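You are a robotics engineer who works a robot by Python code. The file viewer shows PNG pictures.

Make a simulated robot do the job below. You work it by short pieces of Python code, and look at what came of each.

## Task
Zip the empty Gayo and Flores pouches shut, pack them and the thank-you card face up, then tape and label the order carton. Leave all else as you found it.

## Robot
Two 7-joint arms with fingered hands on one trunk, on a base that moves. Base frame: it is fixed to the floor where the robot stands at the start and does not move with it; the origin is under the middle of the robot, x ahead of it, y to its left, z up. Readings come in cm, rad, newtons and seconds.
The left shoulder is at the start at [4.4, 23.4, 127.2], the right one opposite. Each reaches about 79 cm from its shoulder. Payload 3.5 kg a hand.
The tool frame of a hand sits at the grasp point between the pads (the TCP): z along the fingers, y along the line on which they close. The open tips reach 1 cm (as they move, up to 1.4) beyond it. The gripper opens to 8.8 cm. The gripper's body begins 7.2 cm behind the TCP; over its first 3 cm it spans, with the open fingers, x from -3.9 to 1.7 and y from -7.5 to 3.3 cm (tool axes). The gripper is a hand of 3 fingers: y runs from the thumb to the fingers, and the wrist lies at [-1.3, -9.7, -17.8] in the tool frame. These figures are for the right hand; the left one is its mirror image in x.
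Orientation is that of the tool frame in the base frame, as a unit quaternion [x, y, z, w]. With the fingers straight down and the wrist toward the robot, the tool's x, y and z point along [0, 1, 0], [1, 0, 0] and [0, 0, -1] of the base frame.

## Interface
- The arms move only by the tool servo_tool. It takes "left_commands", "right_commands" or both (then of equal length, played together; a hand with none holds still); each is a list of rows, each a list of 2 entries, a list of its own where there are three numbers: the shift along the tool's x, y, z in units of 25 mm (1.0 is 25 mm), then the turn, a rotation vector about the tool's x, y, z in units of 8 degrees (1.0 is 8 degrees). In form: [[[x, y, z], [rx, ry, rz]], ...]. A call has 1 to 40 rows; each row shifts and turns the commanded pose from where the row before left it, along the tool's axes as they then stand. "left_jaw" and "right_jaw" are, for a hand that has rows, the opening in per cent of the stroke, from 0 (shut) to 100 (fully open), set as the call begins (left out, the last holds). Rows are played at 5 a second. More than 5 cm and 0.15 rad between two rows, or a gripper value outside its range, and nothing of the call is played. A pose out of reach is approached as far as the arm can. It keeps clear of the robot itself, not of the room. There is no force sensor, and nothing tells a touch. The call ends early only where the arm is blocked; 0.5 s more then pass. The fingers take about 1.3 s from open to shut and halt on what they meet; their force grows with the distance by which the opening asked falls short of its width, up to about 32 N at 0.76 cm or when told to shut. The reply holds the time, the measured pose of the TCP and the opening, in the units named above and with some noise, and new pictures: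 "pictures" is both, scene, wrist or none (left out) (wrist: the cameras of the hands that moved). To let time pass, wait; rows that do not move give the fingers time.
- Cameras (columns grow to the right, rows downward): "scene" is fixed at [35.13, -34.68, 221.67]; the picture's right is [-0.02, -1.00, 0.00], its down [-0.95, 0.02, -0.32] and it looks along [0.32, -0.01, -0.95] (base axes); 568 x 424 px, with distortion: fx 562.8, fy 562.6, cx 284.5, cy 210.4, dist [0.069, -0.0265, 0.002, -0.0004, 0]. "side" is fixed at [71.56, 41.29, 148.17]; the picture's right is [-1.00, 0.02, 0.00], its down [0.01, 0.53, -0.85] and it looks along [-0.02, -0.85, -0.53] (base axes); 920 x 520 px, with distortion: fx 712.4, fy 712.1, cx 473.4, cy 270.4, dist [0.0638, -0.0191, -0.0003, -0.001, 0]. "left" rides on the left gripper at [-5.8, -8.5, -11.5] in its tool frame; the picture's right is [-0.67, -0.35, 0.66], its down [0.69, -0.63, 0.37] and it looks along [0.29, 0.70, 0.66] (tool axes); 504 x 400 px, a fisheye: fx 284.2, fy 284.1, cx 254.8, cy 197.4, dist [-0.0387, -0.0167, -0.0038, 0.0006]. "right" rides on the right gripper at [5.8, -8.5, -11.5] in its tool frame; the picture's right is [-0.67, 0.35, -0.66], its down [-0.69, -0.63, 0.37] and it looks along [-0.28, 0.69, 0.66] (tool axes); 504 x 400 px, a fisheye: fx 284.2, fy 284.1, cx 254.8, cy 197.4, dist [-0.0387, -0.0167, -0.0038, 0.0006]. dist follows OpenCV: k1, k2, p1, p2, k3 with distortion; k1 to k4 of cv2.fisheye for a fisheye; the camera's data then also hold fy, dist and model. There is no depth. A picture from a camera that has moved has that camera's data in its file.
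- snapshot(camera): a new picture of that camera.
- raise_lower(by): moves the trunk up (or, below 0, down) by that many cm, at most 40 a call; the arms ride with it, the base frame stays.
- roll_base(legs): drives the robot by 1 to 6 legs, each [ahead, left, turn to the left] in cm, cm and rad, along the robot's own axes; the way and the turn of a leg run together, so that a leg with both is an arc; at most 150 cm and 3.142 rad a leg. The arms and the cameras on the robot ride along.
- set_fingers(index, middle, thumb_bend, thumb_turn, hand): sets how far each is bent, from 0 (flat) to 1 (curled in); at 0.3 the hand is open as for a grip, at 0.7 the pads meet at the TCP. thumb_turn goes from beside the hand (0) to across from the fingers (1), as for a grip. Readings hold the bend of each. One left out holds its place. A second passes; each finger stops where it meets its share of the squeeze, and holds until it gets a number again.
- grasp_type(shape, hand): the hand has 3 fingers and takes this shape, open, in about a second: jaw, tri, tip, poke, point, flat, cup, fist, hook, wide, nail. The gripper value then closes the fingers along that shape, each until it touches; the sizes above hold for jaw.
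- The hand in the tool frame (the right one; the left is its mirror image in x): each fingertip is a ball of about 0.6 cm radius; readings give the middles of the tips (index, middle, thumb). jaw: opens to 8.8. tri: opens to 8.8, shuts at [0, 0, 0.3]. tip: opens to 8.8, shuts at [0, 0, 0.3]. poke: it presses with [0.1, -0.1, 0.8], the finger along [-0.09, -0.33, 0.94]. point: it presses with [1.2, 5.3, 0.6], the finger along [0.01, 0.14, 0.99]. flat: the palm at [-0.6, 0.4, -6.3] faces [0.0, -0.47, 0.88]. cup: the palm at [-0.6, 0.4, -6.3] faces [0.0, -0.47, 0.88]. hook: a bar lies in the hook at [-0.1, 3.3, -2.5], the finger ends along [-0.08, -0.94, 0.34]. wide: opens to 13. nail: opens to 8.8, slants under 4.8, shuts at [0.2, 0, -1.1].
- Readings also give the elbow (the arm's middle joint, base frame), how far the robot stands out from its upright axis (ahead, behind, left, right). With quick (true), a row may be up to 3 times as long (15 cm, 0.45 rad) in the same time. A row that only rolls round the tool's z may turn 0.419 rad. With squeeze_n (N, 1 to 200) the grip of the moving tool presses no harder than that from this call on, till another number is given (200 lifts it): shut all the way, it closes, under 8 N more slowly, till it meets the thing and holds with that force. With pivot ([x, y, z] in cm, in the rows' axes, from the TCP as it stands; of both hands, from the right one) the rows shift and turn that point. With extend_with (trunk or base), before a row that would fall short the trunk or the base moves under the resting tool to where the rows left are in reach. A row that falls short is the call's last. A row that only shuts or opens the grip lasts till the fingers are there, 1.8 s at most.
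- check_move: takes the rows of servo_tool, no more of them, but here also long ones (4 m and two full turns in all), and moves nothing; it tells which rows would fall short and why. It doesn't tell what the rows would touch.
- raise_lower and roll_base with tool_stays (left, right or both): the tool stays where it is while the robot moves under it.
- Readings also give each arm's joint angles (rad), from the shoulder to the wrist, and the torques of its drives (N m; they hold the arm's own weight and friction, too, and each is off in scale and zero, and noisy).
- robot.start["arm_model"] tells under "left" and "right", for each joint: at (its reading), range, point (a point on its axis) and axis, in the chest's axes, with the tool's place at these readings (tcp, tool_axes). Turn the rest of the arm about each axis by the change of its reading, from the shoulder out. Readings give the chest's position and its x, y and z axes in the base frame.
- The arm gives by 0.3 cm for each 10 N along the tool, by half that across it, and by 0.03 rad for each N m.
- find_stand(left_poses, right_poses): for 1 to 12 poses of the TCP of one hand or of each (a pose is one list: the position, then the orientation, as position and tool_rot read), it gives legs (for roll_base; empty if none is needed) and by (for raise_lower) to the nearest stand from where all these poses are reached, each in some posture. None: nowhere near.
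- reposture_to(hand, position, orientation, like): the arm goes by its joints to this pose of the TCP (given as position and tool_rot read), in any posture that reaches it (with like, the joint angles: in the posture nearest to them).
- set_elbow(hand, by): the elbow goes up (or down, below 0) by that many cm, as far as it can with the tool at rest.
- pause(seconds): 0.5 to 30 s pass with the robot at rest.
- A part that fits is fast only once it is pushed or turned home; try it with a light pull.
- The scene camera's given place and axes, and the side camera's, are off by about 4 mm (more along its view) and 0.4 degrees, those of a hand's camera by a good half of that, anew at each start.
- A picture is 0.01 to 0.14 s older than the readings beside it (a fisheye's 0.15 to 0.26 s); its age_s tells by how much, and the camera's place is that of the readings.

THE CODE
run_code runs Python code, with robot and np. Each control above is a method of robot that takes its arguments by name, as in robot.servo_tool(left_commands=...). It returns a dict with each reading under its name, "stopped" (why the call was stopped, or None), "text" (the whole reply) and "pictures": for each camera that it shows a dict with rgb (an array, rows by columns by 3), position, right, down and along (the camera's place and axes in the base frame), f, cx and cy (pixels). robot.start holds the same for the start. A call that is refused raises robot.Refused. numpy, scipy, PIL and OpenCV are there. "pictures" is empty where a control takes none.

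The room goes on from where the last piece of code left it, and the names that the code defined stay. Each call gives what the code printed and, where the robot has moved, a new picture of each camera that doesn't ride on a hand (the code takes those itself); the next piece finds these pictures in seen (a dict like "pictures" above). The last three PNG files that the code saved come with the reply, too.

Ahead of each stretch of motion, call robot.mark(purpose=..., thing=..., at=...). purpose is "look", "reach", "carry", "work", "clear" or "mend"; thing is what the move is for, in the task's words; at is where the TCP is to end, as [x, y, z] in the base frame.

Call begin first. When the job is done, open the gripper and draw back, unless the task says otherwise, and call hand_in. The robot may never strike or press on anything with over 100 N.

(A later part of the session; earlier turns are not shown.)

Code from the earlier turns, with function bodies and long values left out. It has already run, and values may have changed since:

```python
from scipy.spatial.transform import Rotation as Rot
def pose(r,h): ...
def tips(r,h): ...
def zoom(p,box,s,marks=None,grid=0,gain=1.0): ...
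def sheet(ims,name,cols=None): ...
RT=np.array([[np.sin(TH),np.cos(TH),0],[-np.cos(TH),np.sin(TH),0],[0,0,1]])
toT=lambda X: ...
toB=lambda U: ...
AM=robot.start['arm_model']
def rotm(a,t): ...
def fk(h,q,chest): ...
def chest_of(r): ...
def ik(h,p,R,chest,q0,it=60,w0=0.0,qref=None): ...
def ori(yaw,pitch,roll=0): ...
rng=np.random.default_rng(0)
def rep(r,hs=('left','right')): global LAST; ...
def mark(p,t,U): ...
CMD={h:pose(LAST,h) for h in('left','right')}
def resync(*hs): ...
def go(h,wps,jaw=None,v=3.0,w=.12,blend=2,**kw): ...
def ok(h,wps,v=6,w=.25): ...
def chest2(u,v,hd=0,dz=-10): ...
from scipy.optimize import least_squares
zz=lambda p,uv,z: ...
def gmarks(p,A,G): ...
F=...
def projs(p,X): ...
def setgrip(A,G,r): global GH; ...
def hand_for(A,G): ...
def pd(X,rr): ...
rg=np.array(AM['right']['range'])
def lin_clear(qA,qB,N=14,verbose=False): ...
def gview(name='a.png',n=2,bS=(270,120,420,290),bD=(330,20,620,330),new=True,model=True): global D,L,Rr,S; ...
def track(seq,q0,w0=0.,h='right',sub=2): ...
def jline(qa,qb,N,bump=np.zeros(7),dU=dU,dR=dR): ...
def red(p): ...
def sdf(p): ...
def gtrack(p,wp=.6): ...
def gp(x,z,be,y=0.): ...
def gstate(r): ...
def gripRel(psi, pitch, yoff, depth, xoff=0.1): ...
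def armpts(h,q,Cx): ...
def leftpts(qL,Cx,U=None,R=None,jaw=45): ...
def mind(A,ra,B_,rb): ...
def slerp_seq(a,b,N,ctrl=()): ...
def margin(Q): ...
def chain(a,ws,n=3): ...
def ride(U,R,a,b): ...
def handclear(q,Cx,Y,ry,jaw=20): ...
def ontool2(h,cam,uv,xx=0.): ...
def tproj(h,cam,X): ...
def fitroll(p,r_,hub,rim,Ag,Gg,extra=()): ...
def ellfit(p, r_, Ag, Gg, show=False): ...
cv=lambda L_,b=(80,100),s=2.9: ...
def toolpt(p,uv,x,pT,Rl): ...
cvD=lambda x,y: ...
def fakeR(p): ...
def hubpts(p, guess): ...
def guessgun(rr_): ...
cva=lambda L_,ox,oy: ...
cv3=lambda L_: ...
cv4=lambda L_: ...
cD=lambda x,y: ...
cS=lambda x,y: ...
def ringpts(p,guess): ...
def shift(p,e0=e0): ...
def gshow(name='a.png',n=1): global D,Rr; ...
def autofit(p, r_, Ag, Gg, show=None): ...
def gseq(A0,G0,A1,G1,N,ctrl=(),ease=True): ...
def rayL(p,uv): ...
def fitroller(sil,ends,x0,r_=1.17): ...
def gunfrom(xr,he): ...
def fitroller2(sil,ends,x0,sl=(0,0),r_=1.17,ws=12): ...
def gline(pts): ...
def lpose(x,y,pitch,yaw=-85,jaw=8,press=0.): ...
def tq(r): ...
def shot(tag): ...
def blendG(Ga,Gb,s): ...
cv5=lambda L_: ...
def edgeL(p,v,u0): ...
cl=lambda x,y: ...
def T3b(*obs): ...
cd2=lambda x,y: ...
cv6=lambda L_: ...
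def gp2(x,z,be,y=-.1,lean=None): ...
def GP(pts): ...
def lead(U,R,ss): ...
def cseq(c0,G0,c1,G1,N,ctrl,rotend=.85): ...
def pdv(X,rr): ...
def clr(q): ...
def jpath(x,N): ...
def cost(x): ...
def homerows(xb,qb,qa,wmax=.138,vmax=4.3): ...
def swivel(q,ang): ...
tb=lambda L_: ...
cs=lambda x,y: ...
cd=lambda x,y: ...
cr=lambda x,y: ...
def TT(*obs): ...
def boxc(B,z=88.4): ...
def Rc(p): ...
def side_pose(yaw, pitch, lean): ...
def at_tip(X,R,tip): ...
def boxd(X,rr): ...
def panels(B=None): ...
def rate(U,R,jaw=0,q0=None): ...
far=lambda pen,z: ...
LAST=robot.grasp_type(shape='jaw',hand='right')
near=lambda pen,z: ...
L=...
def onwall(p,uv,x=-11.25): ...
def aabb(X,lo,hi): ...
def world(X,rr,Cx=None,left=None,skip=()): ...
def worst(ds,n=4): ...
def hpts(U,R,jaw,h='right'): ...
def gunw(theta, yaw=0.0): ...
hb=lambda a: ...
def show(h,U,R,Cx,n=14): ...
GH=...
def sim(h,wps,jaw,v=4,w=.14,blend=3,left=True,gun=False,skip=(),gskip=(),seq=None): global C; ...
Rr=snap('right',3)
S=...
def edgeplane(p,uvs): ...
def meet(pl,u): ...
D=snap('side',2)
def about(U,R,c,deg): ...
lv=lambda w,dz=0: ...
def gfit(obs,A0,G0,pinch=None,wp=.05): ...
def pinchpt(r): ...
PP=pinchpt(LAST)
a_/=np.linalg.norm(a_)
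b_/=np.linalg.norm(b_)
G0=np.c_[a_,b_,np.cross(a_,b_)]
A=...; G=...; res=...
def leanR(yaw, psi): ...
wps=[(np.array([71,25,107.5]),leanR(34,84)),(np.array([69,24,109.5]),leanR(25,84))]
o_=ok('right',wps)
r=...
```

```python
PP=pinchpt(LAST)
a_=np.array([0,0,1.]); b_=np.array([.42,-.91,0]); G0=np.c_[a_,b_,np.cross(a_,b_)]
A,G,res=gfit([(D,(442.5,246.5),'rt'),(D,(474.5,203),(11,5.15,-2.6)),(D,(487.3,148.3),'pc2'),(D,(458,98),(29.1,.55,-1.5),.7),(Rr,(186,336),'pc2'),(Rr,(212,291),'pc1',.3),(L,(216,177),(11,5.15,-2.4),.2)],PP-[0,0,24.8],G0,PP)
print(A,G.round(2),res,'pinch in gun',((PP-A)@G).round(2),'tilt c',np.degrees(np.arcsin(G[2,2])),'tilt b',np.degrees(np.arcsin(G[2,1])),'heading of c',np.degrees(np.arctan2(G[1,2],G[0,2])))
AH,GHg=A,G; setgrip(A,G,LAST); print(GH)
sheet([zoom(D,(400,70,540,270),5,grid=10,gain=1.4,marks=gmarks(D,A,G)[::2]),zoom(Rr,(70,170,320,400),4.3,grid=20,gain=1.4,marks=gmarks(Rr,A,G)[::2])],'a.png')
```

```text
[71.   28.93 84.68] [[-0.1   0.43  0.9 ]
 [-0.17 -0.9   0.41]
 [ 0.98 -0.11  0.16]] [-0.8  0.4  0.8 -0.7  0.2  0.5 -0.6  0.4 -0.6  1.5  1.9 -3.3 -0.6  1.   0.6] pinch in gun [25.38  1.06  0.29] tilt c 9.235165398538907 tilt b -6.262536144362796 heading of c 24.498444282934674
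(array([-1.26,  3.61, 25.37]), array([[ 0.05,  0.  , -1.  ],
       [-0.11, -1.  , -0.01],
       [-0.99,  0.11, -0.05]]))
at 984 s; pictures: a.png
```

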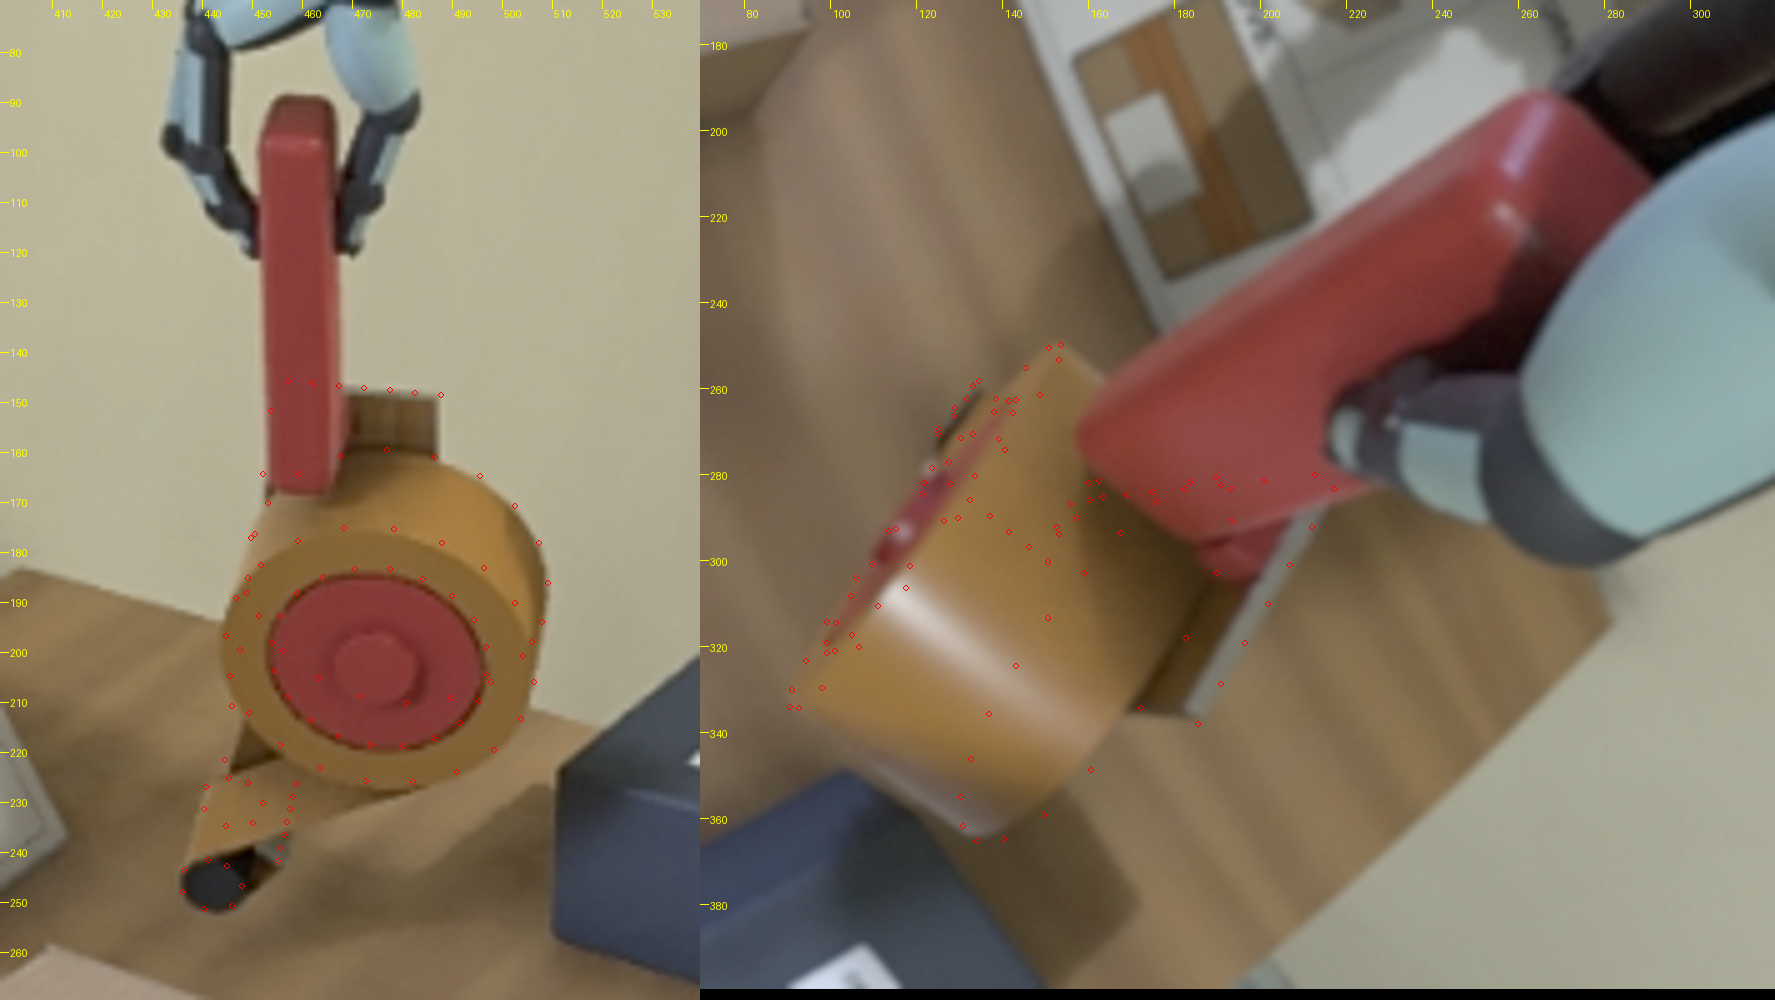

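```python
ZT=79.85+.25
def laydown(u,v0,yaw,hs,vs,psis): return [(np.array([u,v0+dv,ZT+h]),leanR(yaw,ps)) for h,dv,ps in zip(hs,vs,psis)]
turn=[(np.array([69.5,25,108.7]),leanR(-30,92)),(np.array([70,24.5,107.8]),leanR(-84,108))]
lay=laydown(70,0,-84,[27.0,26.3,25.2,22.3,17.5,11,5.5,3.1],[22,16.5,12,6,0,-4.5,-6.5,-6.9],[112,114,114,112,106,98,92,90])
print(ok('right',turn+lay,v=6,w=.2)); seq=sim('right',turn+lay,20,v=2.2,w=.1,blend=2)
print((RT.T@lay[0][1])[:,2])
```

```text
(False, [5, 10, 11, 12, 13, 15, 17, 19, 20, 21], 'right hand would fall short: row 9, 10, 11, 12, 13, 14, 15, 16, 17, 18, 19, 20, 21 (row 9: joint 2, 7 at its end (1 is at the shoulder); short by 0.2 cm and 0.175 rad; another posture of the arm reaches the last pose; with extend_with the robot looks for a place from which the rows are in reach)')
rows 42 err 27.28 margin [0.03 0.03 1.8  0.03 0.57 1.11 0.03] end q [-1.12  2.54  0.76  2.48  1.73 -1.4   2.97] max dq 0.15
 hand [('table', (6.3, 0, 41)), ('box', (7.6, 17, 41)), ('chest', (10.0, 15, 36)), ('label', (11.9, 4, 38))]
 arm [('box', (19.5, 8, 39)), ('label', (20.6, 8, 39)), ('disp', (20.8, 8, 39))]
[-0.04  0.37 -0.93]
at 984 s; pictures: scene, side
```

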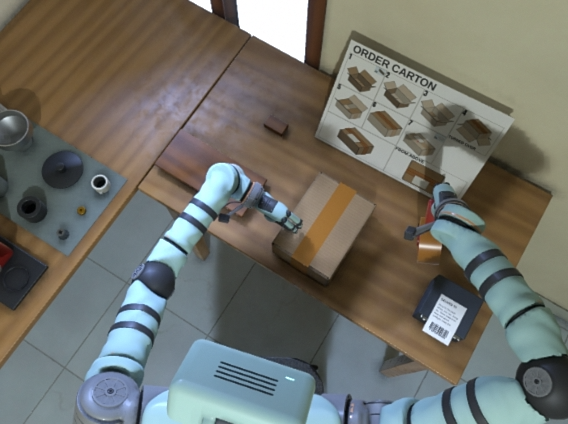

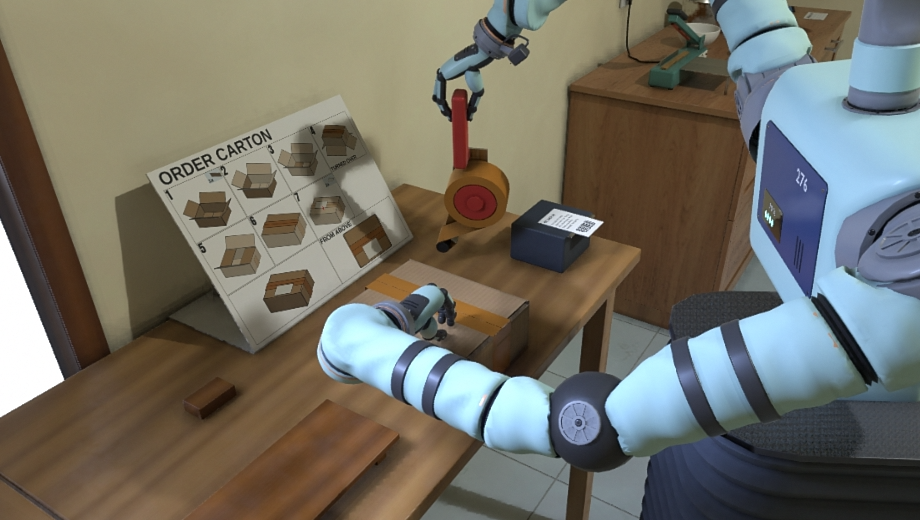

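```python
C=chest_of(LAST); print('shoulder',toT(fk('right',np.array(LAST['right_joint angles']),C)[2][1]))
def fam(h,U,R,Cx=None):
    Cx=Cx or C; out=[]; seen=[]
    for i in range(60):
        q0=rng.uniform(rg[:,0],rg[:,1])*.85; q0[3]=1.5
        q,e,Pj=ik(h,toB(U),R,Cx,q0,it=60,w0=0)
        if e<.2 and not any(np.abs(q-s).max()<.6 for s in seen): seen.append(q); out.append((q.round(2).tolist(),toT(Pj[3]).round(0).tolist()))
    return sorted(out,key=lambda o:(o[0][5]>0,o[1][2]))
for nm,U,R in [('end -84',[70,-7,83.2],leanR(-84,90)),('end -55',[76,-6,83.2],leanR(-55,90)),('mid -55',[70,4,103],leanR(-55,90)),('top -55',[66,20,107],leanR(-55,100))]:
    print(nm); [print('   ',o) for o in fam('right',np.array(U,float),R) if o[0][5]<0 and o[1][0]>70]
sl=np.radians(6.3); hdir=np.array([np.cos(sl),-np.sin(sl),0]); bdir=np.array([np.sin(sl),np.cos(sl),0]); cdir=np.array([0,0,1.])
def hookGH(a,cen=(-.2,-.3,-5.6),tilt=28.):
    t=np.radians(tilt); y=-np.sin(t)*bdir+np.cos(t)*cdir; z=np.cos(t)*bdir+np.sin(t)*cdir; M_=np.array([-hdir,y,z])   # gun -> tool
    return np.array(cen)-M_@np.array([a,hb(a),0]),M_
GHk=hookGH(22.5); GHs=GH; GH=GHk
Gl=np.c_[[0,-1,0],[-1,0,0],[0,0,-1.]]
for nm,A,G in [('pick',(71,18.5,82.7),Gl),('far',(48.9,27.7,83),gunw(97)),('mid',(48.5,10,89.6),gunw(50)),('end',(48.4,2.7,82.6),gunw(10))]:
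    U,R=hand_for(np.array(A),G); print(nm,U.round(1),'wrist',(U+(RT.T@R)@[-1.3,-9.7,-17.8]).round(0)); [print('   ',o) for o in fam('right',U,R) if o[1][0]>70]
GH=GHs
```

```text
shoulder [ 79.11 -21.33 117.01]
end -84
    ([0.93, 0.89, -1.45, 2.42, 2.51, -2.83, -1.21], [84.0, 7.0, 104.0])
    ([1.38, 0.84, -1.91, 2.42, 2.04, -2.01, -1.7], [77.0, 11.0, 113.0])
end -55
mid -55
    ([-1.12, 2.41, 1.37, 2.42, 2.48, -2.31, -2.57], [89.0, 3.0, 130.0])
top -55
    ([1.48, 1.34, -1.14, 2.07, 2.37, -2.7, -2.67], [89.0, 8.0, 123.0])
    ([1.96, 1.38, -1.75, 2.07, 2.13, -2.17, -2.97], [88.0, 6.0, 131.0])
pick [64.9 -4.3 79.8] wrist [76. -4. 97.]
    ([-0.25, -0.37, 0.37, 2.4, 1.37, -2.64, 2.63], [74.0, -32.0, 89.0])
    ([-0.36, 0.51, -0.09, 2.4, 1.33, -1.82, 2.91], [97.0, -24.0, 93.0])
    ([0.05, 1.32, -0.79, 2.42, 1.02, -0.98, -2.97], [103.0, -5.0, 107.0])
    ([0.87, 1.46, -1.77, 2.44, 0.56, -0.67, -2.47], [97.0, 3.0, 115.0])
    ([1.5, 1.21, -2.54, 2.41, -0.08, -0.63, -1.64], [88.0, 9.0, 119.0])
    ([-0.34, -0.1, 0.19, 2.4, 2.71, 2.4, -2.22], [82.0, -31.0, 89.0])
    ([-0.27, 0.93, -0.33, 2.4, -2.7, 1.39, -0.87], [103.0, -15.0, 99.0])
    ([0.19, 1.38, -0.96, 2.43, -2.66, 0.89, -0.22], [102.0, -3.0, 109.0])
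    ([1.44, 1.26, -2.46, 2.42, 2.83, 0.62, 1.06], [89.0, 9.0, 119.0])
far [ 46.   36.5 104.9] wrist [ 63.  25. 106.]
    ([0.73, 0.55, -0.09, 1.39, 1.64, -0.65, -2.19], [80.0, 4.0, 98.0])
    ([0.89, 0.93, -0.68, 1.4, 2.45, -0.18, -2.76], [85.0, 7.0, 106.0])
    ([0.98, 1.01, -0.88, 1.4, -2.81, -0.14, 2.62], [86.0, 8.0, 109.0])
    ([1.18, 1.1, -1.24, 1.41, -1.84, -0.3, 1.92], [86.0, 10.0, 114.0])
    ([1.69, 1.06, -2.08, 1.4, -1.2, -0.78, 1.97], [81.0, 10.0, 123.0])
    ([0.78, 0.77, -0.39, 1.39, -1.46, 0.38, 0.66], [83.0, 6.0, 102.0])
    ([0.95, 0.99, -0.82, 1.4, -0.09, 0.14, -0.28], [86.0, 8.0, 108.0])
    ([1.01, 1.03, -0.94, 1.4, 0.52, 0.16, -0.83], [86.0, 9.0, 110.0])
    ([1.52, 1.11, -1.79, 1.41, 1.45, 0.61, -1.56], [83.0, 10.0, 120.0])
mid [ 45.6  -0.  111. ] wrist [ 63.  -9. 104.]
    ([-0.15, -0.17, -0.35, 2.48, 1.11, -0.83, -2.97], [76.0, -28.0, 88.0])
    ([-0.17, -0.21, -0.34, 2.48, -2.46, 0.86, -0.31], [75.0, -29.0, 88.0])
end [ 45.5 -18.7  92.6] wrist [ 62. -21.  82.]
    ([-0.09, 0.43, -1.07, 1.89, -2.83, -0.69, 0.14], [90.0, -20.0, 89.0])
    ([0.2, 0.54, -1.38, 1.9, -2.18, -0.86, -0.31], [88.0, -11.0, 90.0])
    ([-0.72, -0.37, -0.35, 1.86, 2.21, -1.56, 1.49], [76.0, -42.0, 95.0])
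    ([-0.35, 0.22, -0.79, 1.88, -0.81, 0.8, -2.79], [89.0, -29.0, 89.0])
    ([0.04, 0.49, -1.21, 1.89, 0.23, 0.74, 2.66], [90.0, -16.0, 89.0])
    ([-0.59, -0.1, -0.52, 1.87, -1.46, 1.19, -2.54], [82.0, -38.0, 92.0])
    ([0.54, 0.55, -1.74, 1.9, 0.8, 1.22, 1.99], [83.0, -3.0, 92.0])
at 984 s; pictures: none, as the robot has not moved
```

```python
qR=np.array(LAST['right_joint angles'])
def hpose(u,v,z,pitch,yaw=-1.4,lean=9): return np.array([u,v,z],float),ori(yaw,pitch)@rotm([0,1,0],np.radians(lean))
trial=[hpose(62,10,112,88,10,0),hpose(56,-3,109,88),hpose(48.5,-4,107.5,87),hpose(48.5,-2.3,107.3,65),hpose(48.5,-2.3,114.3,65),hpose(48.5,8,115,72),hpose(48.5,15,115,75),hpose(48.5,-4,107,63)]
print(ok('right',trial)); sim('right',trial,20,v=3,w=.12,blend=1)
for U,R in (trial[3],trial[4],trial[6]):
    print(U); [print('   ',o) for o in fam('right',U,R) if o[0][5]<0 and o[1][0]>55]
```

```text
(False, [3, 6, 8, 10, 12, 14, 16, 20], 'right hand would fall short: row 6, 7, 8, 9, 10, 11, 12, 13, 14, 15, 16, 17, 18, 19, 20 (row 6: joint 2, 4 at its end (1 is at the shoulder); short by 2.5 cm and 0.035 rad; another posture of the arm reaches the last pose; with extend_with the robot looks for a place from which the rows are in reach)')
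rows 32 err 19.87 margin [0.2  0.03 1.1  0.03 0.79 0.82 0.03] end q [-0.48  2.54  1.16  2.48  1.93 -1.84  2.97] max dq 0.22
 hand [('chest', (3.0, 15, 31)), ('left', (10.9, 17, 31)), ('box', (19.1, 1, 14)), ('disp', (23.4, 2, 0))]
 arm [('left', (30.3, 8, 10)), ('box', (35.2, 8, 27)), ('disp', (36.0, 8, 0))]
[ 48.5  -2.3 107.3]
    ([0.52, -0.34, -0.79, 2.42, 0.01, -2.83, 1.71], [62.0, -17.0, 92.0])
    ([2.15, 0.54, -1.62, 2.46, 2.42, -2.73, -2.25], [63.0, 4.0, 133.0])
[ 48.5  -2.3 114.3]
    ([2.22, 0.68, -1.43, 2.44, 2.64, -2.83, -2.36], [67.0, 3.0, 137.0])
[ 48.5  15.  115. ]
    ([1.47, 0.9, -0.81, 2.1, 2.01, -2.8, 2.93], [77.0, 11.0, 119.0])
    ([2.28, 1.08, -1.81, 2.12, 1.71, -1.73, 2.62], [80.0, 5.0, 137.0])
    ([2.83, 0.74, -2.54, 2.1, 1.67, -0.99, 2.53], [73.0, -7.0, 147.0])
at 984 s; pictures: scene, side
```

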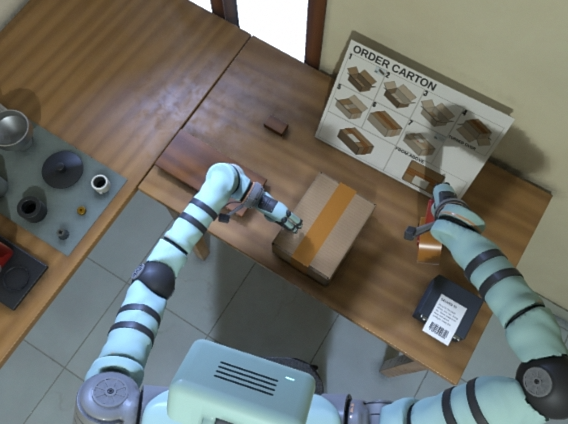

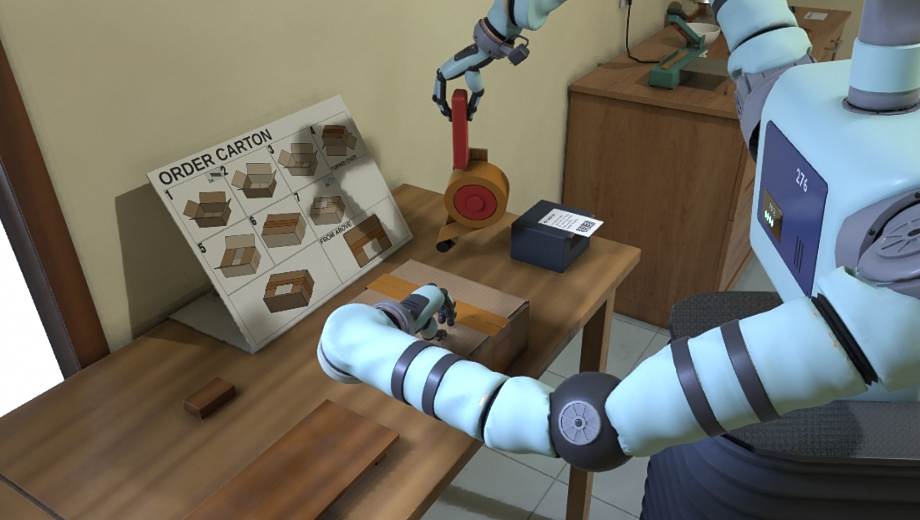

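```python
qL=np.array(LAST['left_joint angles']); UL,RL=toT(CMD['left'][0]),CMD['left'][1]
x,y,a=LAST['robot x, y, heading']; print(toT([0,0,0]), 'model chest',toT(chest2(60.07,-36.37,29.24,-8)[0]),'real',toT(C[0]))
key=[hpose(48.5,-4,107.5,87),hpose(48.5,-2.3,107.3,65),hpose(48.5,-2.3,114.3,65),hpose(48.5,14,115,78),hpose(48.5,-4,107,63)]
res=[]
for u in (44,50,56,62):
  for v in (-44,-48,-52,-56):
    for hd in (-20,-10,0,10,20):
      for dz in (-8,-2,4):
        Cx=chest2(u,v,hd,dz); ql,el,_=ik('left',toB(UL),RL,Cx,qL,it=40,w0=.1)
        if el>.2 or ql[3]<.6: continue
        ms=[];q=np.array([.3,1.2,-.3,1.9,1.6,-1.5,1.6])
        for U,R in key:
            q,e,_=ik('right',toB(U),R,Cx,q,it=40,w0=.15); ms.append(-1 if e>.2 else np.minimum(q-rg[:,0],rg[:,1]-q).min())
        res.append((round(min(ms),2),u,v,hd,dz,round(ql[3],2),round(np.minimum(ql-rg[:,0],rg[:,1]-ql).min(),2),q.round(2).tolist()))
for x in sorted(res,reverse=True)[:25]: print(x)
```

```text
[ 51.34 -73.23   0.  ] model chest [ 59.67 -35.65 117.33] real [ 59.94 -35.81 117.22]
(np.float64(0.53), 56, -48, -10, -8, np.float64(1.21), np.float64(0.58), [1.54, 0.21, -1.18, 1.97, 1.11, -2.24, 2.46])
(np.float64(0.5), 50, -52, -10, -8, np.float64(0.98), np.float64(0.7), [1.38, 0.36, -1.05, 2.01, 0.95, -2.06, 2.16])
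(np.float64(0.46), 50, -48, -10, -2, np.float64(0.93), np.float64(0.73), [0.97, 0.22, -1.0, 2.06, 0.61, -2.05, 1.92])
(np.float64(0.46), 44, -48, -20, -2, np.float64(1.2), np.float64(0.78), [1.07, 0.31, -1.06, 2.06, 0.64, -1.79, 1.84])
(np.float64(0.45), 50, -44, -20, -2, np.float64(1.4), np.float64(0.69), [1.08, 0.13, -1.14, 2.06, 0.67, -2.04, 2.01])
(np.float64(0.45), 44, -52, -20, -8, np.float64(1.24), np.float64(0.74), [1.38, 0.38, -1.05, 1.99, 0.87, -1.8, 1.94])
(np.float64(0.44), 56, -48, -10, -2, np.float64(0.87), np.float64(0.65), [1.09, 0.07, -1.08, 1.89, 0.63, -2.08, 2.04])
(np.float64(0.44), 50, -44, -10, 4, np.float64(0.8), np.float64(0.73), [0.65, 0.16, -1.05, 2.06, 0.3, -1.87, 1.75])
(np.float64(0.44), 50, -48, -20, -8, np.float64(1.45), np.float64(0.65), [1.48, 0.23, -1.14, 2.01, 0.97, -2.03, 2.2])
(np.float64(0.44), 44, -48, -20, 4, np.float64(0.8), np.float64(0.76), [0.87, 0.28, -1.1, 1.93, 0.41, -1.56, 1.71])
(np.float64(0.43), 44, -44, -20, 4, np.float64(1.09), np.float64(0.79), [0.76, 0.28, -1.1, 2.07, 0.39, -1.68, 1.7])
(np.float64(0.4), 50, -44, -20, 4, np.float64(1.08), np.float64(0.72), [0.86, 0.13, -1.2, 1.95, 0.39, -1.78, 1.85])
(np.float64(0.39), 56, -44, -10, -2, np.float64(1.16), np.float64(0.62), [0.95, -0.0, -1.07, 2.0, 0.58, -2.23, 2.02])
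(np.float64(0.39), 56, -44, -20, -8, np.float64(1.58), np.float64(0.53), [1.68, 0.08, -1.26, 1.96, 1.14, -2.17, 2.51])
(np.float64(0.37), 56, -52, -10, -8, np.float64(0.92), np.float64(0.61), [1.47, 0.19, -1.11, 1.84, 0.95, -2.07, 2.22])
(np.float64(0.37), 50, -44, -20, -8, np.float64(1.64), np.float64(0.67), [1.53, 0.24, -1.19, 2.14, 1.1, -2.2, 2.41])
(np.float64(0.37), 50, -48, -10, -8, np.float64(1.25), np.float64(0.69), [1.45, 0.39, -1.13, 2.15, 1.1, -2.23, 2.39])
(np.float64(0.37), 50, -48, -20, -2, np.float64(1.18), np.float64(0.68), [1.18, 0.16, -1.15, 1.93, 0.66, -1.87, 1.98])
(np.float64(0.37), 44, -48, -20, -8, np.float64(1.46), np.float64(0.77), [1.38, 0.4, -1.07, 2.14, 0.95, -1.96, 2.08])
(np.float64(0.36), 56, -44, -10, 4, np.float64(0.74), np.float64(0.7), [0.78, 0.02, -1.14, 1.89, 0.33, -1.94, 1.9])
(np.float64(0.36), 44, -52, -10, -8, np.float64(0.98), np.float64(0.78), [1.3, 0.55, -1.0, 2.15, 0.95, -1.98, 2.07])
(np.float64(0.35), 44, -52, -20, -2, np.float64(0.92), np.float64(0.77), [1.15, 0.32, -1.07, 1.9, 0.63, -1.64, 1.8])
(np.float64(0.34), 50, -44, -10, -2, np.float64(1.2), np.float64(0.72), [0.85, 0.14, -1.0, 2.18, 0.58, -2.2, 1.91])
(np.float64(0.32), 56, -44, -20, -2, np.float64(1.34), np.float64(0.57), [1.23, -0.02, -1.23, 1.89, 0.72, -2.08, 2.17])
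(np.float64(0.32), 44, -44, -20, -2, np.float64(1.41), np.float64(0.8), [0.99, 0.3, -1.06, 2.2, 0.66, -1.96, 1.89])
at 984 s; pictures: none, as the robot has not moved
```

```python
wps=[hpose(63.5,11,110,89,0,4)]
o_=ok('right',wps); print(o_); seq=sim('right',wps,20,v=1.6,w=.07,blend=3,gun=True)
ql=qL.copy(); _,Q=track(seq,qR,w0=.05); q=Q[-1]
for s in np.linspace(0,1,7):
    Cx=chest2(60.07+(54-60.07)*s,-36.37+(-49+36.37)*s,29.24-39.24*s,-8)
    ql,el,_=ik('left',toB(UL),RL,Cx,ql,it=20,w0=.05); q,e,_=ik('right',toB(wps[0][0]),wps[0][1],Cx,q,it=20,w0=.05); print(round(el,2),ql.round(2),round(e,2),q.round(2))
if o_[0]:
    mark('carry','tape gun',wps[-1][0])
    r=go('right',wps,v=1.6,w=.07,blend=3); print(r['right_fingertips'])
    gview('a.png',n=2,bS=(320,170,478,328),bD=(420,0,680,310))
```

```text
(True, [3], 'every row is in reach')
rows 12 err 0.00 margin [0.84 0.17 1.88 0.16 0.97 1.5  0.8 ] end q [-0.31  2.35  0.69  2.35  1.85 -1.37  2.21] max dq 0.14
 hand [('chest', (17.3, 15, 11)), ('box', (21.7, 0, 10)), ('disp', (23.1, 2, 0)), ('left', (23.5, 0, 11))]
 arm [('left', (34.4, 8, 10)), ('box', (35.8, 8, 9)), ('disp', (35.8, 8, 0))]
 gun [('table', (3.1, 0, 0)), ('box', (3.6, 0, 11)), ('disp', (4.3, 16, 0)), ('label', (7.7, 14, 1))]
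0.0 [ 1.05  0.14 -0.49  0.8   2.37 -1.79 -0.99] 0.0 [-0.32  2.33  0.7   2.36  1.85 -1.38  2.21]
0.0 [ 0.98  0.21 -0.41  0.89  2.32 -1.76 -0.95] 0.0 [-0.48  2.45  0.81  2.2   1.8  -1.23  2.07]
0.0 [ 0.92  0.27 -0.33  0.97  2.28 -1.73 -0.91] 0.93 [-0.69  2.54  0.99  2.03  1.78 -1.19  1.93]
0.0 [ 0.85  0.34 -0.24  1.03  2.25 -1.72 -0.88] 6.99 [-0.93  2.54  1.25  1.84  1.76 -1.23  1.81]
0.0 [ 0.79  0.4  -0.16  1.09  2.23 -1.7  -0.86] 16.21 [-1.07  2.54  1.41  1.69  1.74 -1.24  1.68]
0.0 [ 0.72  0.47 -0.07  1.13  2.22 -1.69 -0.84] 26.32 [-1.11  2.54  1.47  1.58  1.74 -1.2   1.58]
0.0 [ 0.65  0.53  0.02  1.16  2.21 -1.69 -0.83] 36.3 [-1.12  2.54  1.5   1.5   1.74 -1.16  1.5 ]
t 987.3 stopped: None
  right tcp [ 63.51  10.97 109.96] z [-0.07  0.02 -1.  ] y [0.   1.   0.02] w 1.37 bend [0.66, 0.66, 0.61, 1.0] 
     q [-0.25  2.39  0.62  2.36  1.85 -1.32  2.21] elb [ 92.  -4. 139.]
   off right [ 0.01 -0.03 -0.04] [ 0.15 -0.19 -0.02]
[[0.29, 1.07, 0.3], [-0.9, 1.16, 0.26], [-0.1, -1.35, 0.24]]
at 987 s; pictures: scene, side, a.png
```

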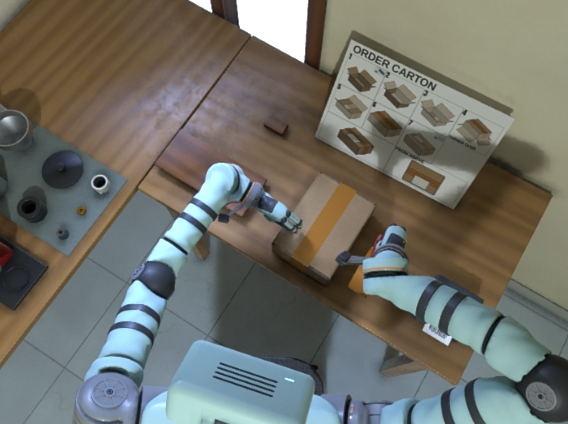

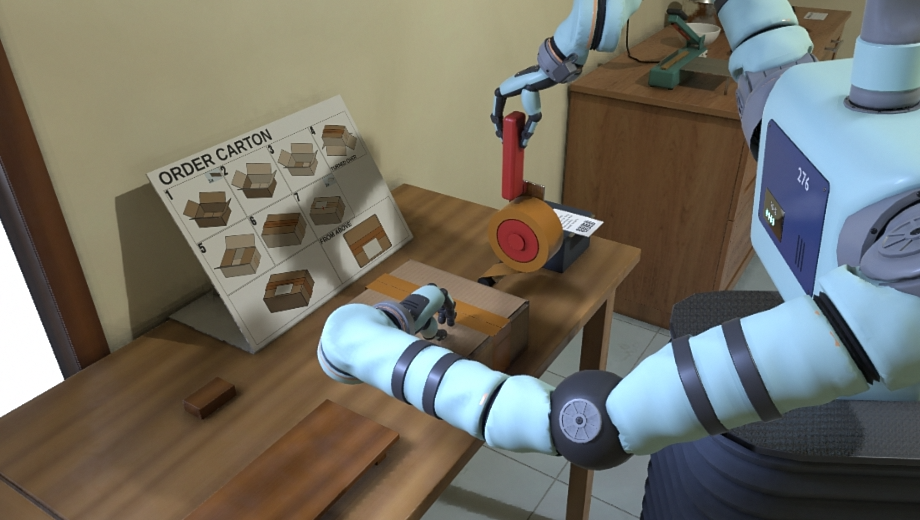

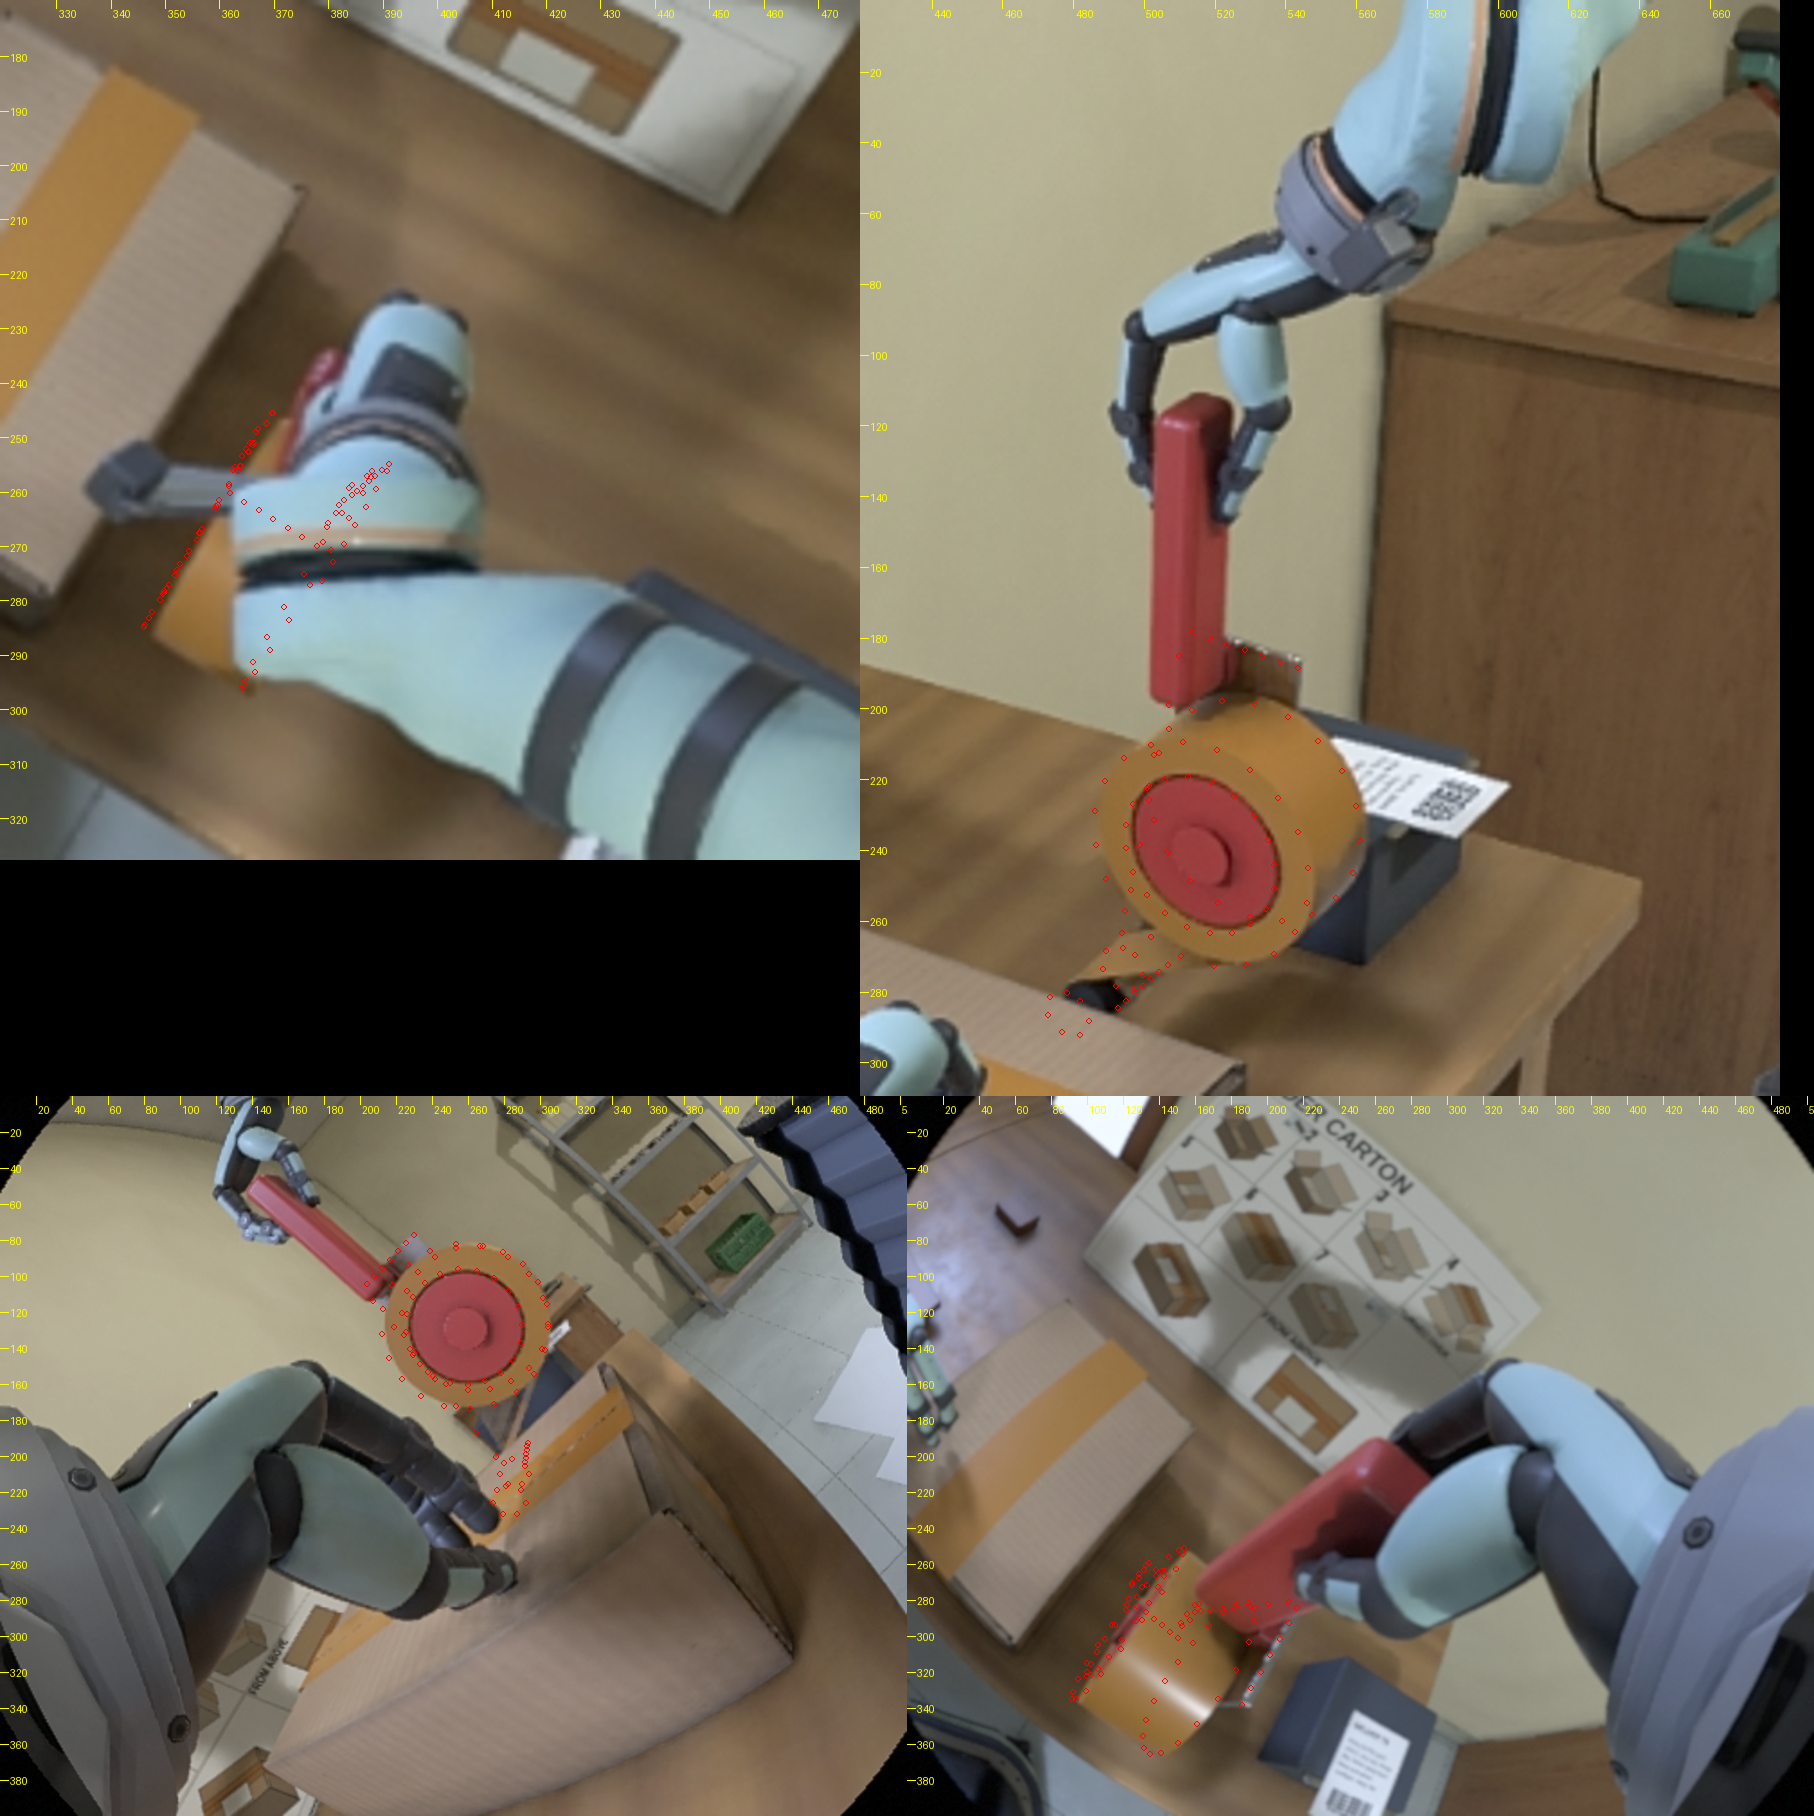

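```python
qR=np.array(LAST['right_joint angles']); C=chest_of(LAST); p_,R_=fk('right',qR,C)[:2]
def selfmotion(q,sgn,n=30,step=.15,Cx=None):
    Cx=Cx or C; p,R,_,_=fk('right',q,Cx); out=[]; n0=None
    for i in range(n):
        p1,R1,Pj,A=fk('right',q,Cx); J=np.vstack([np.cross(A,p1-Pj).T/20,A.T]); nv=np.linalg.svd(J)[2][-1]
        nv*= (np.sign(nv[2])*sgn if n0 is None else np.sign(nv@n0)); n0=nv
        q,e,Pj=ik('right',p,R,Cx,q+nv*step); out.append((q,e,toT(Pj[3])))
    return out
for q,e,el in selfmotion(qR,-1,36)[::2]: print(q.round(2),round(e,2),el.round(0))
```

```text
[-0.18  2.44  0.54  2.36  1.84 -1.24  2.19] 0.0 [ 91.  -5. 140.]
[-0.08  2.54  0.41  2.37  1.84 -1.1   2.15] 0.0 [ 90.  -7. 142.]
[-0.08  2.54  0.41  2.37  1.84 -1.1   2.15] 0.0 [ 90.  -7. 142.]
[-0.08  2.54  0.41  2.37  1.84 -1.1   2.15] 0.0 [ 90.  -7. 142.]
[-0.08  2.54  0.41  2.37  1.84 -1.1   2.15] 0.0 [ 90.  -7. 142.]
[-0.08  2.54  0.41  2.37  1.84 -1.1   2.15] 0.0 [ 90.  -7. 142.]
[-0.08  2.54  0.41  2.37  1.84 -1.1   2.15] 0.0 [ 90.  -7. 142.]
[-0.08  2.54  0.41  2.37  1.84 -1.1   2.15] 0.0 [ 90.  -7. 142.]
[-0.08  2.54  0.41  2.37  1.84 -1.1   2.15] 0.0 [ 90.  -7. 142.]
[-0.08  2.54  0.41  2.37  1.84 -1.1   2.15] 0.0 [ 90.  -7. 142.]
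[-0.08  2.54  0.41  2.37  1.84 -1.1   2.15] 0.0 [ 90.  -7. 142.]
[-0.08  2.54  0.41  2.37  1.84 -1.1   2.15] 0.0 [ 90.  -7. 142.]
[-0.08  2.54  0.41  2.37  1.84 -1.1   2.15] 0.0 [ 90.  -7. 142.]
[-0.08  2.54  0.41  2.37  1.84 -1.1   2.15] 0.0 [ 90.  -7. 142.]
[-0.08  2.54  0.41  2.37  1.84 -1.1   2.15] 0.0 [ 90.  -7. 142.]
[-0.08  2.54  0.41  2.37  1.84 -1.1   2.15] 0.0 [ 90.  -7. 142.]
[-0.08  2.54  0.41  2.37  1.84 -1.1   2.15] 0.0 [ 90.  -7. 142.]
[-0.08  2.54  0.41  2.37  1.84 -1.1   2.15] 0.0 [ 90.  -7. 142.]
at 987 s; pictures: none, as the robot has not moved
```

```python
for q,e,el in selfmotion(qR,1,36)[::2]: print(q.round(2),round(e,2),el.round(0))
print('families here'); [print('   ',o) for o in fam('right',toT(p_),R_) if o[1][0]>55]
print(AM['right']['axis'],AM['right']['at'],AM['right']['point'])
```

```text
[-0.33  2.34  0.72  2.36  1.85 -1.39  2.23] 0.0 [ 93.  -3. 137.]
[-0.51  2.28  0.92  2.35  1.86 -1.51  2.26] 0.0 [ 93.  -2. 135.]
[-0.7   2.24  1.12  2.34  1.86 -1.61  2.28] 0.0 [ 94.  -1. 134.]
[-0.9   2.22  1.33  2.34  1.86 -1.69  2.3 ] 0.0 [ 94.  -0. 132.]
[-1.1   2.22  1.53  2.33  1.86 -1.77  2.32] 0.0 [ 94.   1. 131.]
[-1.12  2.22  1.56  2.33  1.86 -1.78  2.33] 0.0 [ 94.   1. 130.]
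[-1.12  2.22  1.56  2.33  1.86 -1.78  2.33] 0.0 [ 94.   1. 130.]
[-1.12  2.22  1.56  2.33  1.86 -1.78  2.33] 0.0 [ 94.   1. 130.]
[-1.12  2.22  1.56  2.33  1.86 -1.78  2.33] 0.0 [ 94.   1. 130.]
[-1.12  2.22  1.56  2.33  1.86 -1.78  2.33] 0.0 [ 94.   1. 130.]
[-1.12  2.22  1.56  2.33  1.86 -1.78  2.33] 0.0 [ 94.   1. 130.]
[-1.12  2.22  1.56  2.33  1.86 -1.78  2.33] 0.0 [ 94.   1. 130.]
[-1.12  2.22  1.56  2.33  1.86 -1.78  2.33] 0.0 [ 94.   1. 130.]
[-1.12  2.22  1.56  2.33  1.86 -1.78  2.33] 0.0 [ 94.   1. 130.]
[-1.12  2.22  1.56  2.33  1.86 -1.78  2.33] 0.0 [ 94.   1. 130.]
[-1.12  2.22  1.56  2.33  1.86 -1.78  2.33] 0.0 [ 94.   1. 130.]
[-1.12  2.22  1.56  2.33  1.86 -1.78  2.33] 0.0 [ 94.   1. 130.]
[-1.12  2.22  1.56  2.33  1.86 -1.78  2.33] 0.0 [ 94.   1. 130.]
families here
    ([1.03, 1.25, -0.38, 2.45, 2.39, -2.79, 2.88], [91.0, 7.0, 116.0])
    ([-1.12, 2.22, 1.56, 2.33, 1.86, -1.78, 2.33], [94.0, 1.0, 130.0])
    ([1.98, 1.61, -1.54, 2.48, 1.87, -1.82, 2.41], [94.0, 3.0, 131.0])
    ([2.82, 1.42, -2.54, 2.46, 1.7, -1.34, 2.31], [92.0, -2.0, 140.0])
    ([-0.08, 2.54, 0.41, 2.37, 1.84, -1.1, 2.15], [90.0, -7.0, 142.0])
    ([1.16, 1.4, -0.56, 2.46, -2.83, 2.41, -2.34], [93.0, 6.0, 120.0])
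    ([-1.12, 2.22, 1.56, 2.33, -2.39, 1.78, -1.92], [94.0, 1.0, 130.0])
    ([1.98, 1.61, -1.55, 2.48, -2.41, 1.82, -1.88], [94.0, 3.0, 131.0])
    ([-0.08, 2.54, 0.41, 2.37, -1.9, 1.1, -1.59], [90.0, -7.0, 142.0])
[[-0.0006, -0.9548, 0.2972], [-0.8994, 0.1304, 0.4172], [0.0088, -0.9489, 0.3155], [0.6846, 0.2357, 0.6898], [0.6344, 0.2734, -0.7231], [0.9859, -0.019, 0.1661], [0.6371, -0.001, -0.7708]] [-0.45413, 1.89229, -0.30177, 2.0738, 0.43563, -0.32306, 1.54758] [[3.76, -17.08, 0.14], [2.89, -23.76, 0.34], [2.97, -32.34, 3.19], [5.26, -52.94, 7.96], [12.1, -53.14, 1.24], [24.43, -47.82, -12.82], [27.93, -47.83, -17.05]]
at 987 s; pictures: none, as the robot has not moved
```

```python
def rho_min(U,R,Cx=None):
    Cx=Cx or C; W=toB(U)+R@np.array([-1.3,-9.7,-17.8]); m=AM['right']; Ssh=Cx[0]+Cx[1]@np.array(m['point'][1]); ax=Cx[1]@np.array(m['axis'][0])
    w,Q=track(slerp_seq((toT(p_),R_),(U,R),8),qR); q=Q[-1]; Pj=fk('right',q,Cx); 
    sm=selfmotion(q,1,25,.1); sm2=selfmotion(q,-1,25,.1)
    return q.round(2),[(s[0][:3].round(2).tolist(),int(s[2][2])) for s in sm[::6]],[(s[0][:3].round(2).tolist(),int(s[2][2])) for s in sm2[::6]]
for u,v,z,yaw in [(68,14,111,45),(68,14,111,60),(69,14,111,75),(71,16,111,45),(72,18,111,60),(66,12,111,75)]:
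    o=rho_min(*hpose(u,v,z,89,yaw,4)); print((u,v,z,yaw),o[0]); print('    ',o[1]); print('    ',o[2])
```

```text
(68, 14, 111, 45) [-0.25  1.86  0.62  2.18  2.03 -1.15  0.81]
     [([-0.32, 1.86, 0.69], 126), ([-0.76, 1.88, 1.09], 127), ([-1.12, 1.89, 1.43], 127), ([-1.12, 1.89, 1.43], 127), ([-1.12, 1.89, 1.43], 127)]
     [([-0.18, 1.85, 0.55], 126), ([0.22, 1.69, 0.25], 121), ([0.42, 1.38, 0.24], 113), ([0.55, 1.09, 0.31], 107), ([0.63, 0.9, 0.37], 103)]
(68, 14, 111, 60) [-0.27  1.88  0.6   2.09  2.26 -1.09  0.36]
     [([-0.35, 1.88, 0.66], 126), ([-0.78, 1.9, 1.07], 127), ([-1.12, 1.9, 1.4], 127), ([-1.12, 1.9, 1.4], 127), ([-1.12, 1.9, 1.4], 127)]
     [([-0.2, 1.87, 0.53], 126), ([0.21, 1.73, 0.22], 122), ([0.4, 1.42, 0.23], 114), ([0.53, 1.13, 0.31], 107), ([0.62, 0.91, 0.38], 103)]
(69, 14, 111, 75) [-0.25  1.9   0.53  1.98  2.54 -1.14 -0.08]
     [([-0.33, 1.9, 0.6], 127), ([-0.76, 1.92, 1.01], 127), ([-1.12, 1.92, 1.36], 127), ([-1.12, 1.92, 1.36], 127), ([-1.12, 1.92, 1.36], 127)]
     [([-0.18, 1.9, 0.46], 127), ([0.22, 1.76, 0.16], 123), ([0.39, 1.46, 0.2], 115), ([0.51, 1.17, 0.3], 108), ([0.61, 0.95, 0.39], 104)]
(71, 16, 111, 45) [-0.2   1.75  0.59  2.11  2.07 -1.26  0.71]
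     [([-0.27, 1.76, 0.65], 123), ([-0.71, 1.82, 1.03], 126), ([-1.12, 1.84, 1.4], 127), ([-1.12, 1.84, 1.4], 127), ([-1.12, 1.84, 1.4], 127)]
     [([-0.13, 1.72, 0.54], 122), ([0.22, 1.49, 0.36], 115), ([0.42, 1.2, 0.38], 108), ([0.55, 0.97, 0.44], 104), ([0.61, 0.87, 0.47], 102)]
(72, 18, 111, 60) [-0.2   1.82  0.5   1.92  2.36 -1.18  0.18]
     [([-0.27, 1.83, 0.56], 125), ([-0.71, 1.87, 0.96], 126), ([-1.12, 1.88, 1.34], 127), ([-1.12, 1.88, 1.34], 127), ([-1.12, 1.88, 1.34], 127)]
     [([-0.13, 1.8, 0.44], 124), ([0.22, 1.57, 0.28], 118), ([0.41, 1.28, 0.33], 110), ([0.55, 1.03, 0.42], 105), ([0.64, 0.87, 0.5], 103)]
(66, 12, 111, 75) [-0.37  1.98  0.64  2.05  2.5  -1.02 -0.02]
     [([-0.44, 1.98, 0.71], 129), ([-0.86, 1.96, 1.13], 128), ([-1.12, 1.96, 1.39], 128), ([-1.12, 1.96, 1.39], 128), ([-1.12, 1.96, 1.39], 128)]
     [([-0.3, 1.98, 0.57], 129), ([0.06, 2.08, 0.15], 131), ([0.12, 2.25, -0.02], 136), ([0.12, 2.25, -0.02], 136), ([0.12, 2.25, -0.02], 136)]
at 987 s; pictures: none, as the robot has not moved
```

```python
wps=[hpose(69.5,14,110.5,89,46,4)]
o_=ok('right',wps); print(o_); seq=sim('right',wps,20,v=1.6,w=.1,blend=3,gun=True)
mark('carry','tape gun',wps[-1][0])
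r=go('right',wps,v=1.6,w=.1,blend=3); print(r['right_fingertips'])
if r['right_joint angles'][1]<1.92:
    r=robot.set_elbow(hand='right',by=-13); rep(r,('right',)); print(r['right_fingertips'],r['text'][:200])
```

```text
(True, [4], 'every row is in reach')
rows 12 err 0.00 margin [0.84 0.18 1.89 0.15 0.83 1.53 0.79] end q [-0.2   1.76  0.6   2.19  2.04 -1.23  0.78] max dq 0.18
 hand [('chest', (17.4, 15, 0)), ('box', (21.7, 0, 0)), ('disp', (23.4, 2, 11)), ('left', (23.6, 0, 0))]
 arm [('label', (33.9, 4, 11)), ('disp', (34.3, 4, 11)), ('left', (34.5, 8, 0))]
 gun [('table', (3.6, 2, 0)), ('box', (3.7, 0, 0)), ('disp', (5.2, 16, 11)), ('label', (7.1, 16, 11))]
t 990.2 stopped: None
  right tcp [ 69.61  13.82 110.62] z [-0.06 -0.04 -1.  ] y [-0.72  0.7   0.02] w 1.37 bend [0.66, 0.66, 0.61, 1.0] 
     q [-0.17  1.74  0.6   2.2   2.05 -1.28  0.81] elb [104.  -5. 123.]
   off right [ 0.11 -0.18  0.12] [-0.13  0.06 -0.1 ]
[[0.29, 1.07, 0.3], [-0.9, 1.16, 0.26], [-0.1, -1.35, 0.24]]
t 991.6 stopped: None
  right tcp [ 69.6   13.77 110.59] z [-0.06 -0.04 -1.  ] y [-0.72  0.7   0.02] w 1.41 bend [0.66, 0.66, 0.61, 1.0] 
     q [ 0.38  1.28  0.36  2.24  2.1  -1.95  1.1 ] elb [100.   0. 111.]
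[[0.29, 1.07, 0.3], [-1.03, 1.23, 0.16], [-0.1, -1.35, 0.24]] time_s: 991.6
left_position: [74.03, -38.17, 90.05]
left_tool_rot: [0.926, -0.228, -0.074, 0.291]
left_width: 0.63
left_shape: jaw
left_bend: [0.67, 0.67, 0.67, 1.0]
left_fingertips: [[-0.52, 0.95, 0.
at 992 s; pictures: scene, side
```

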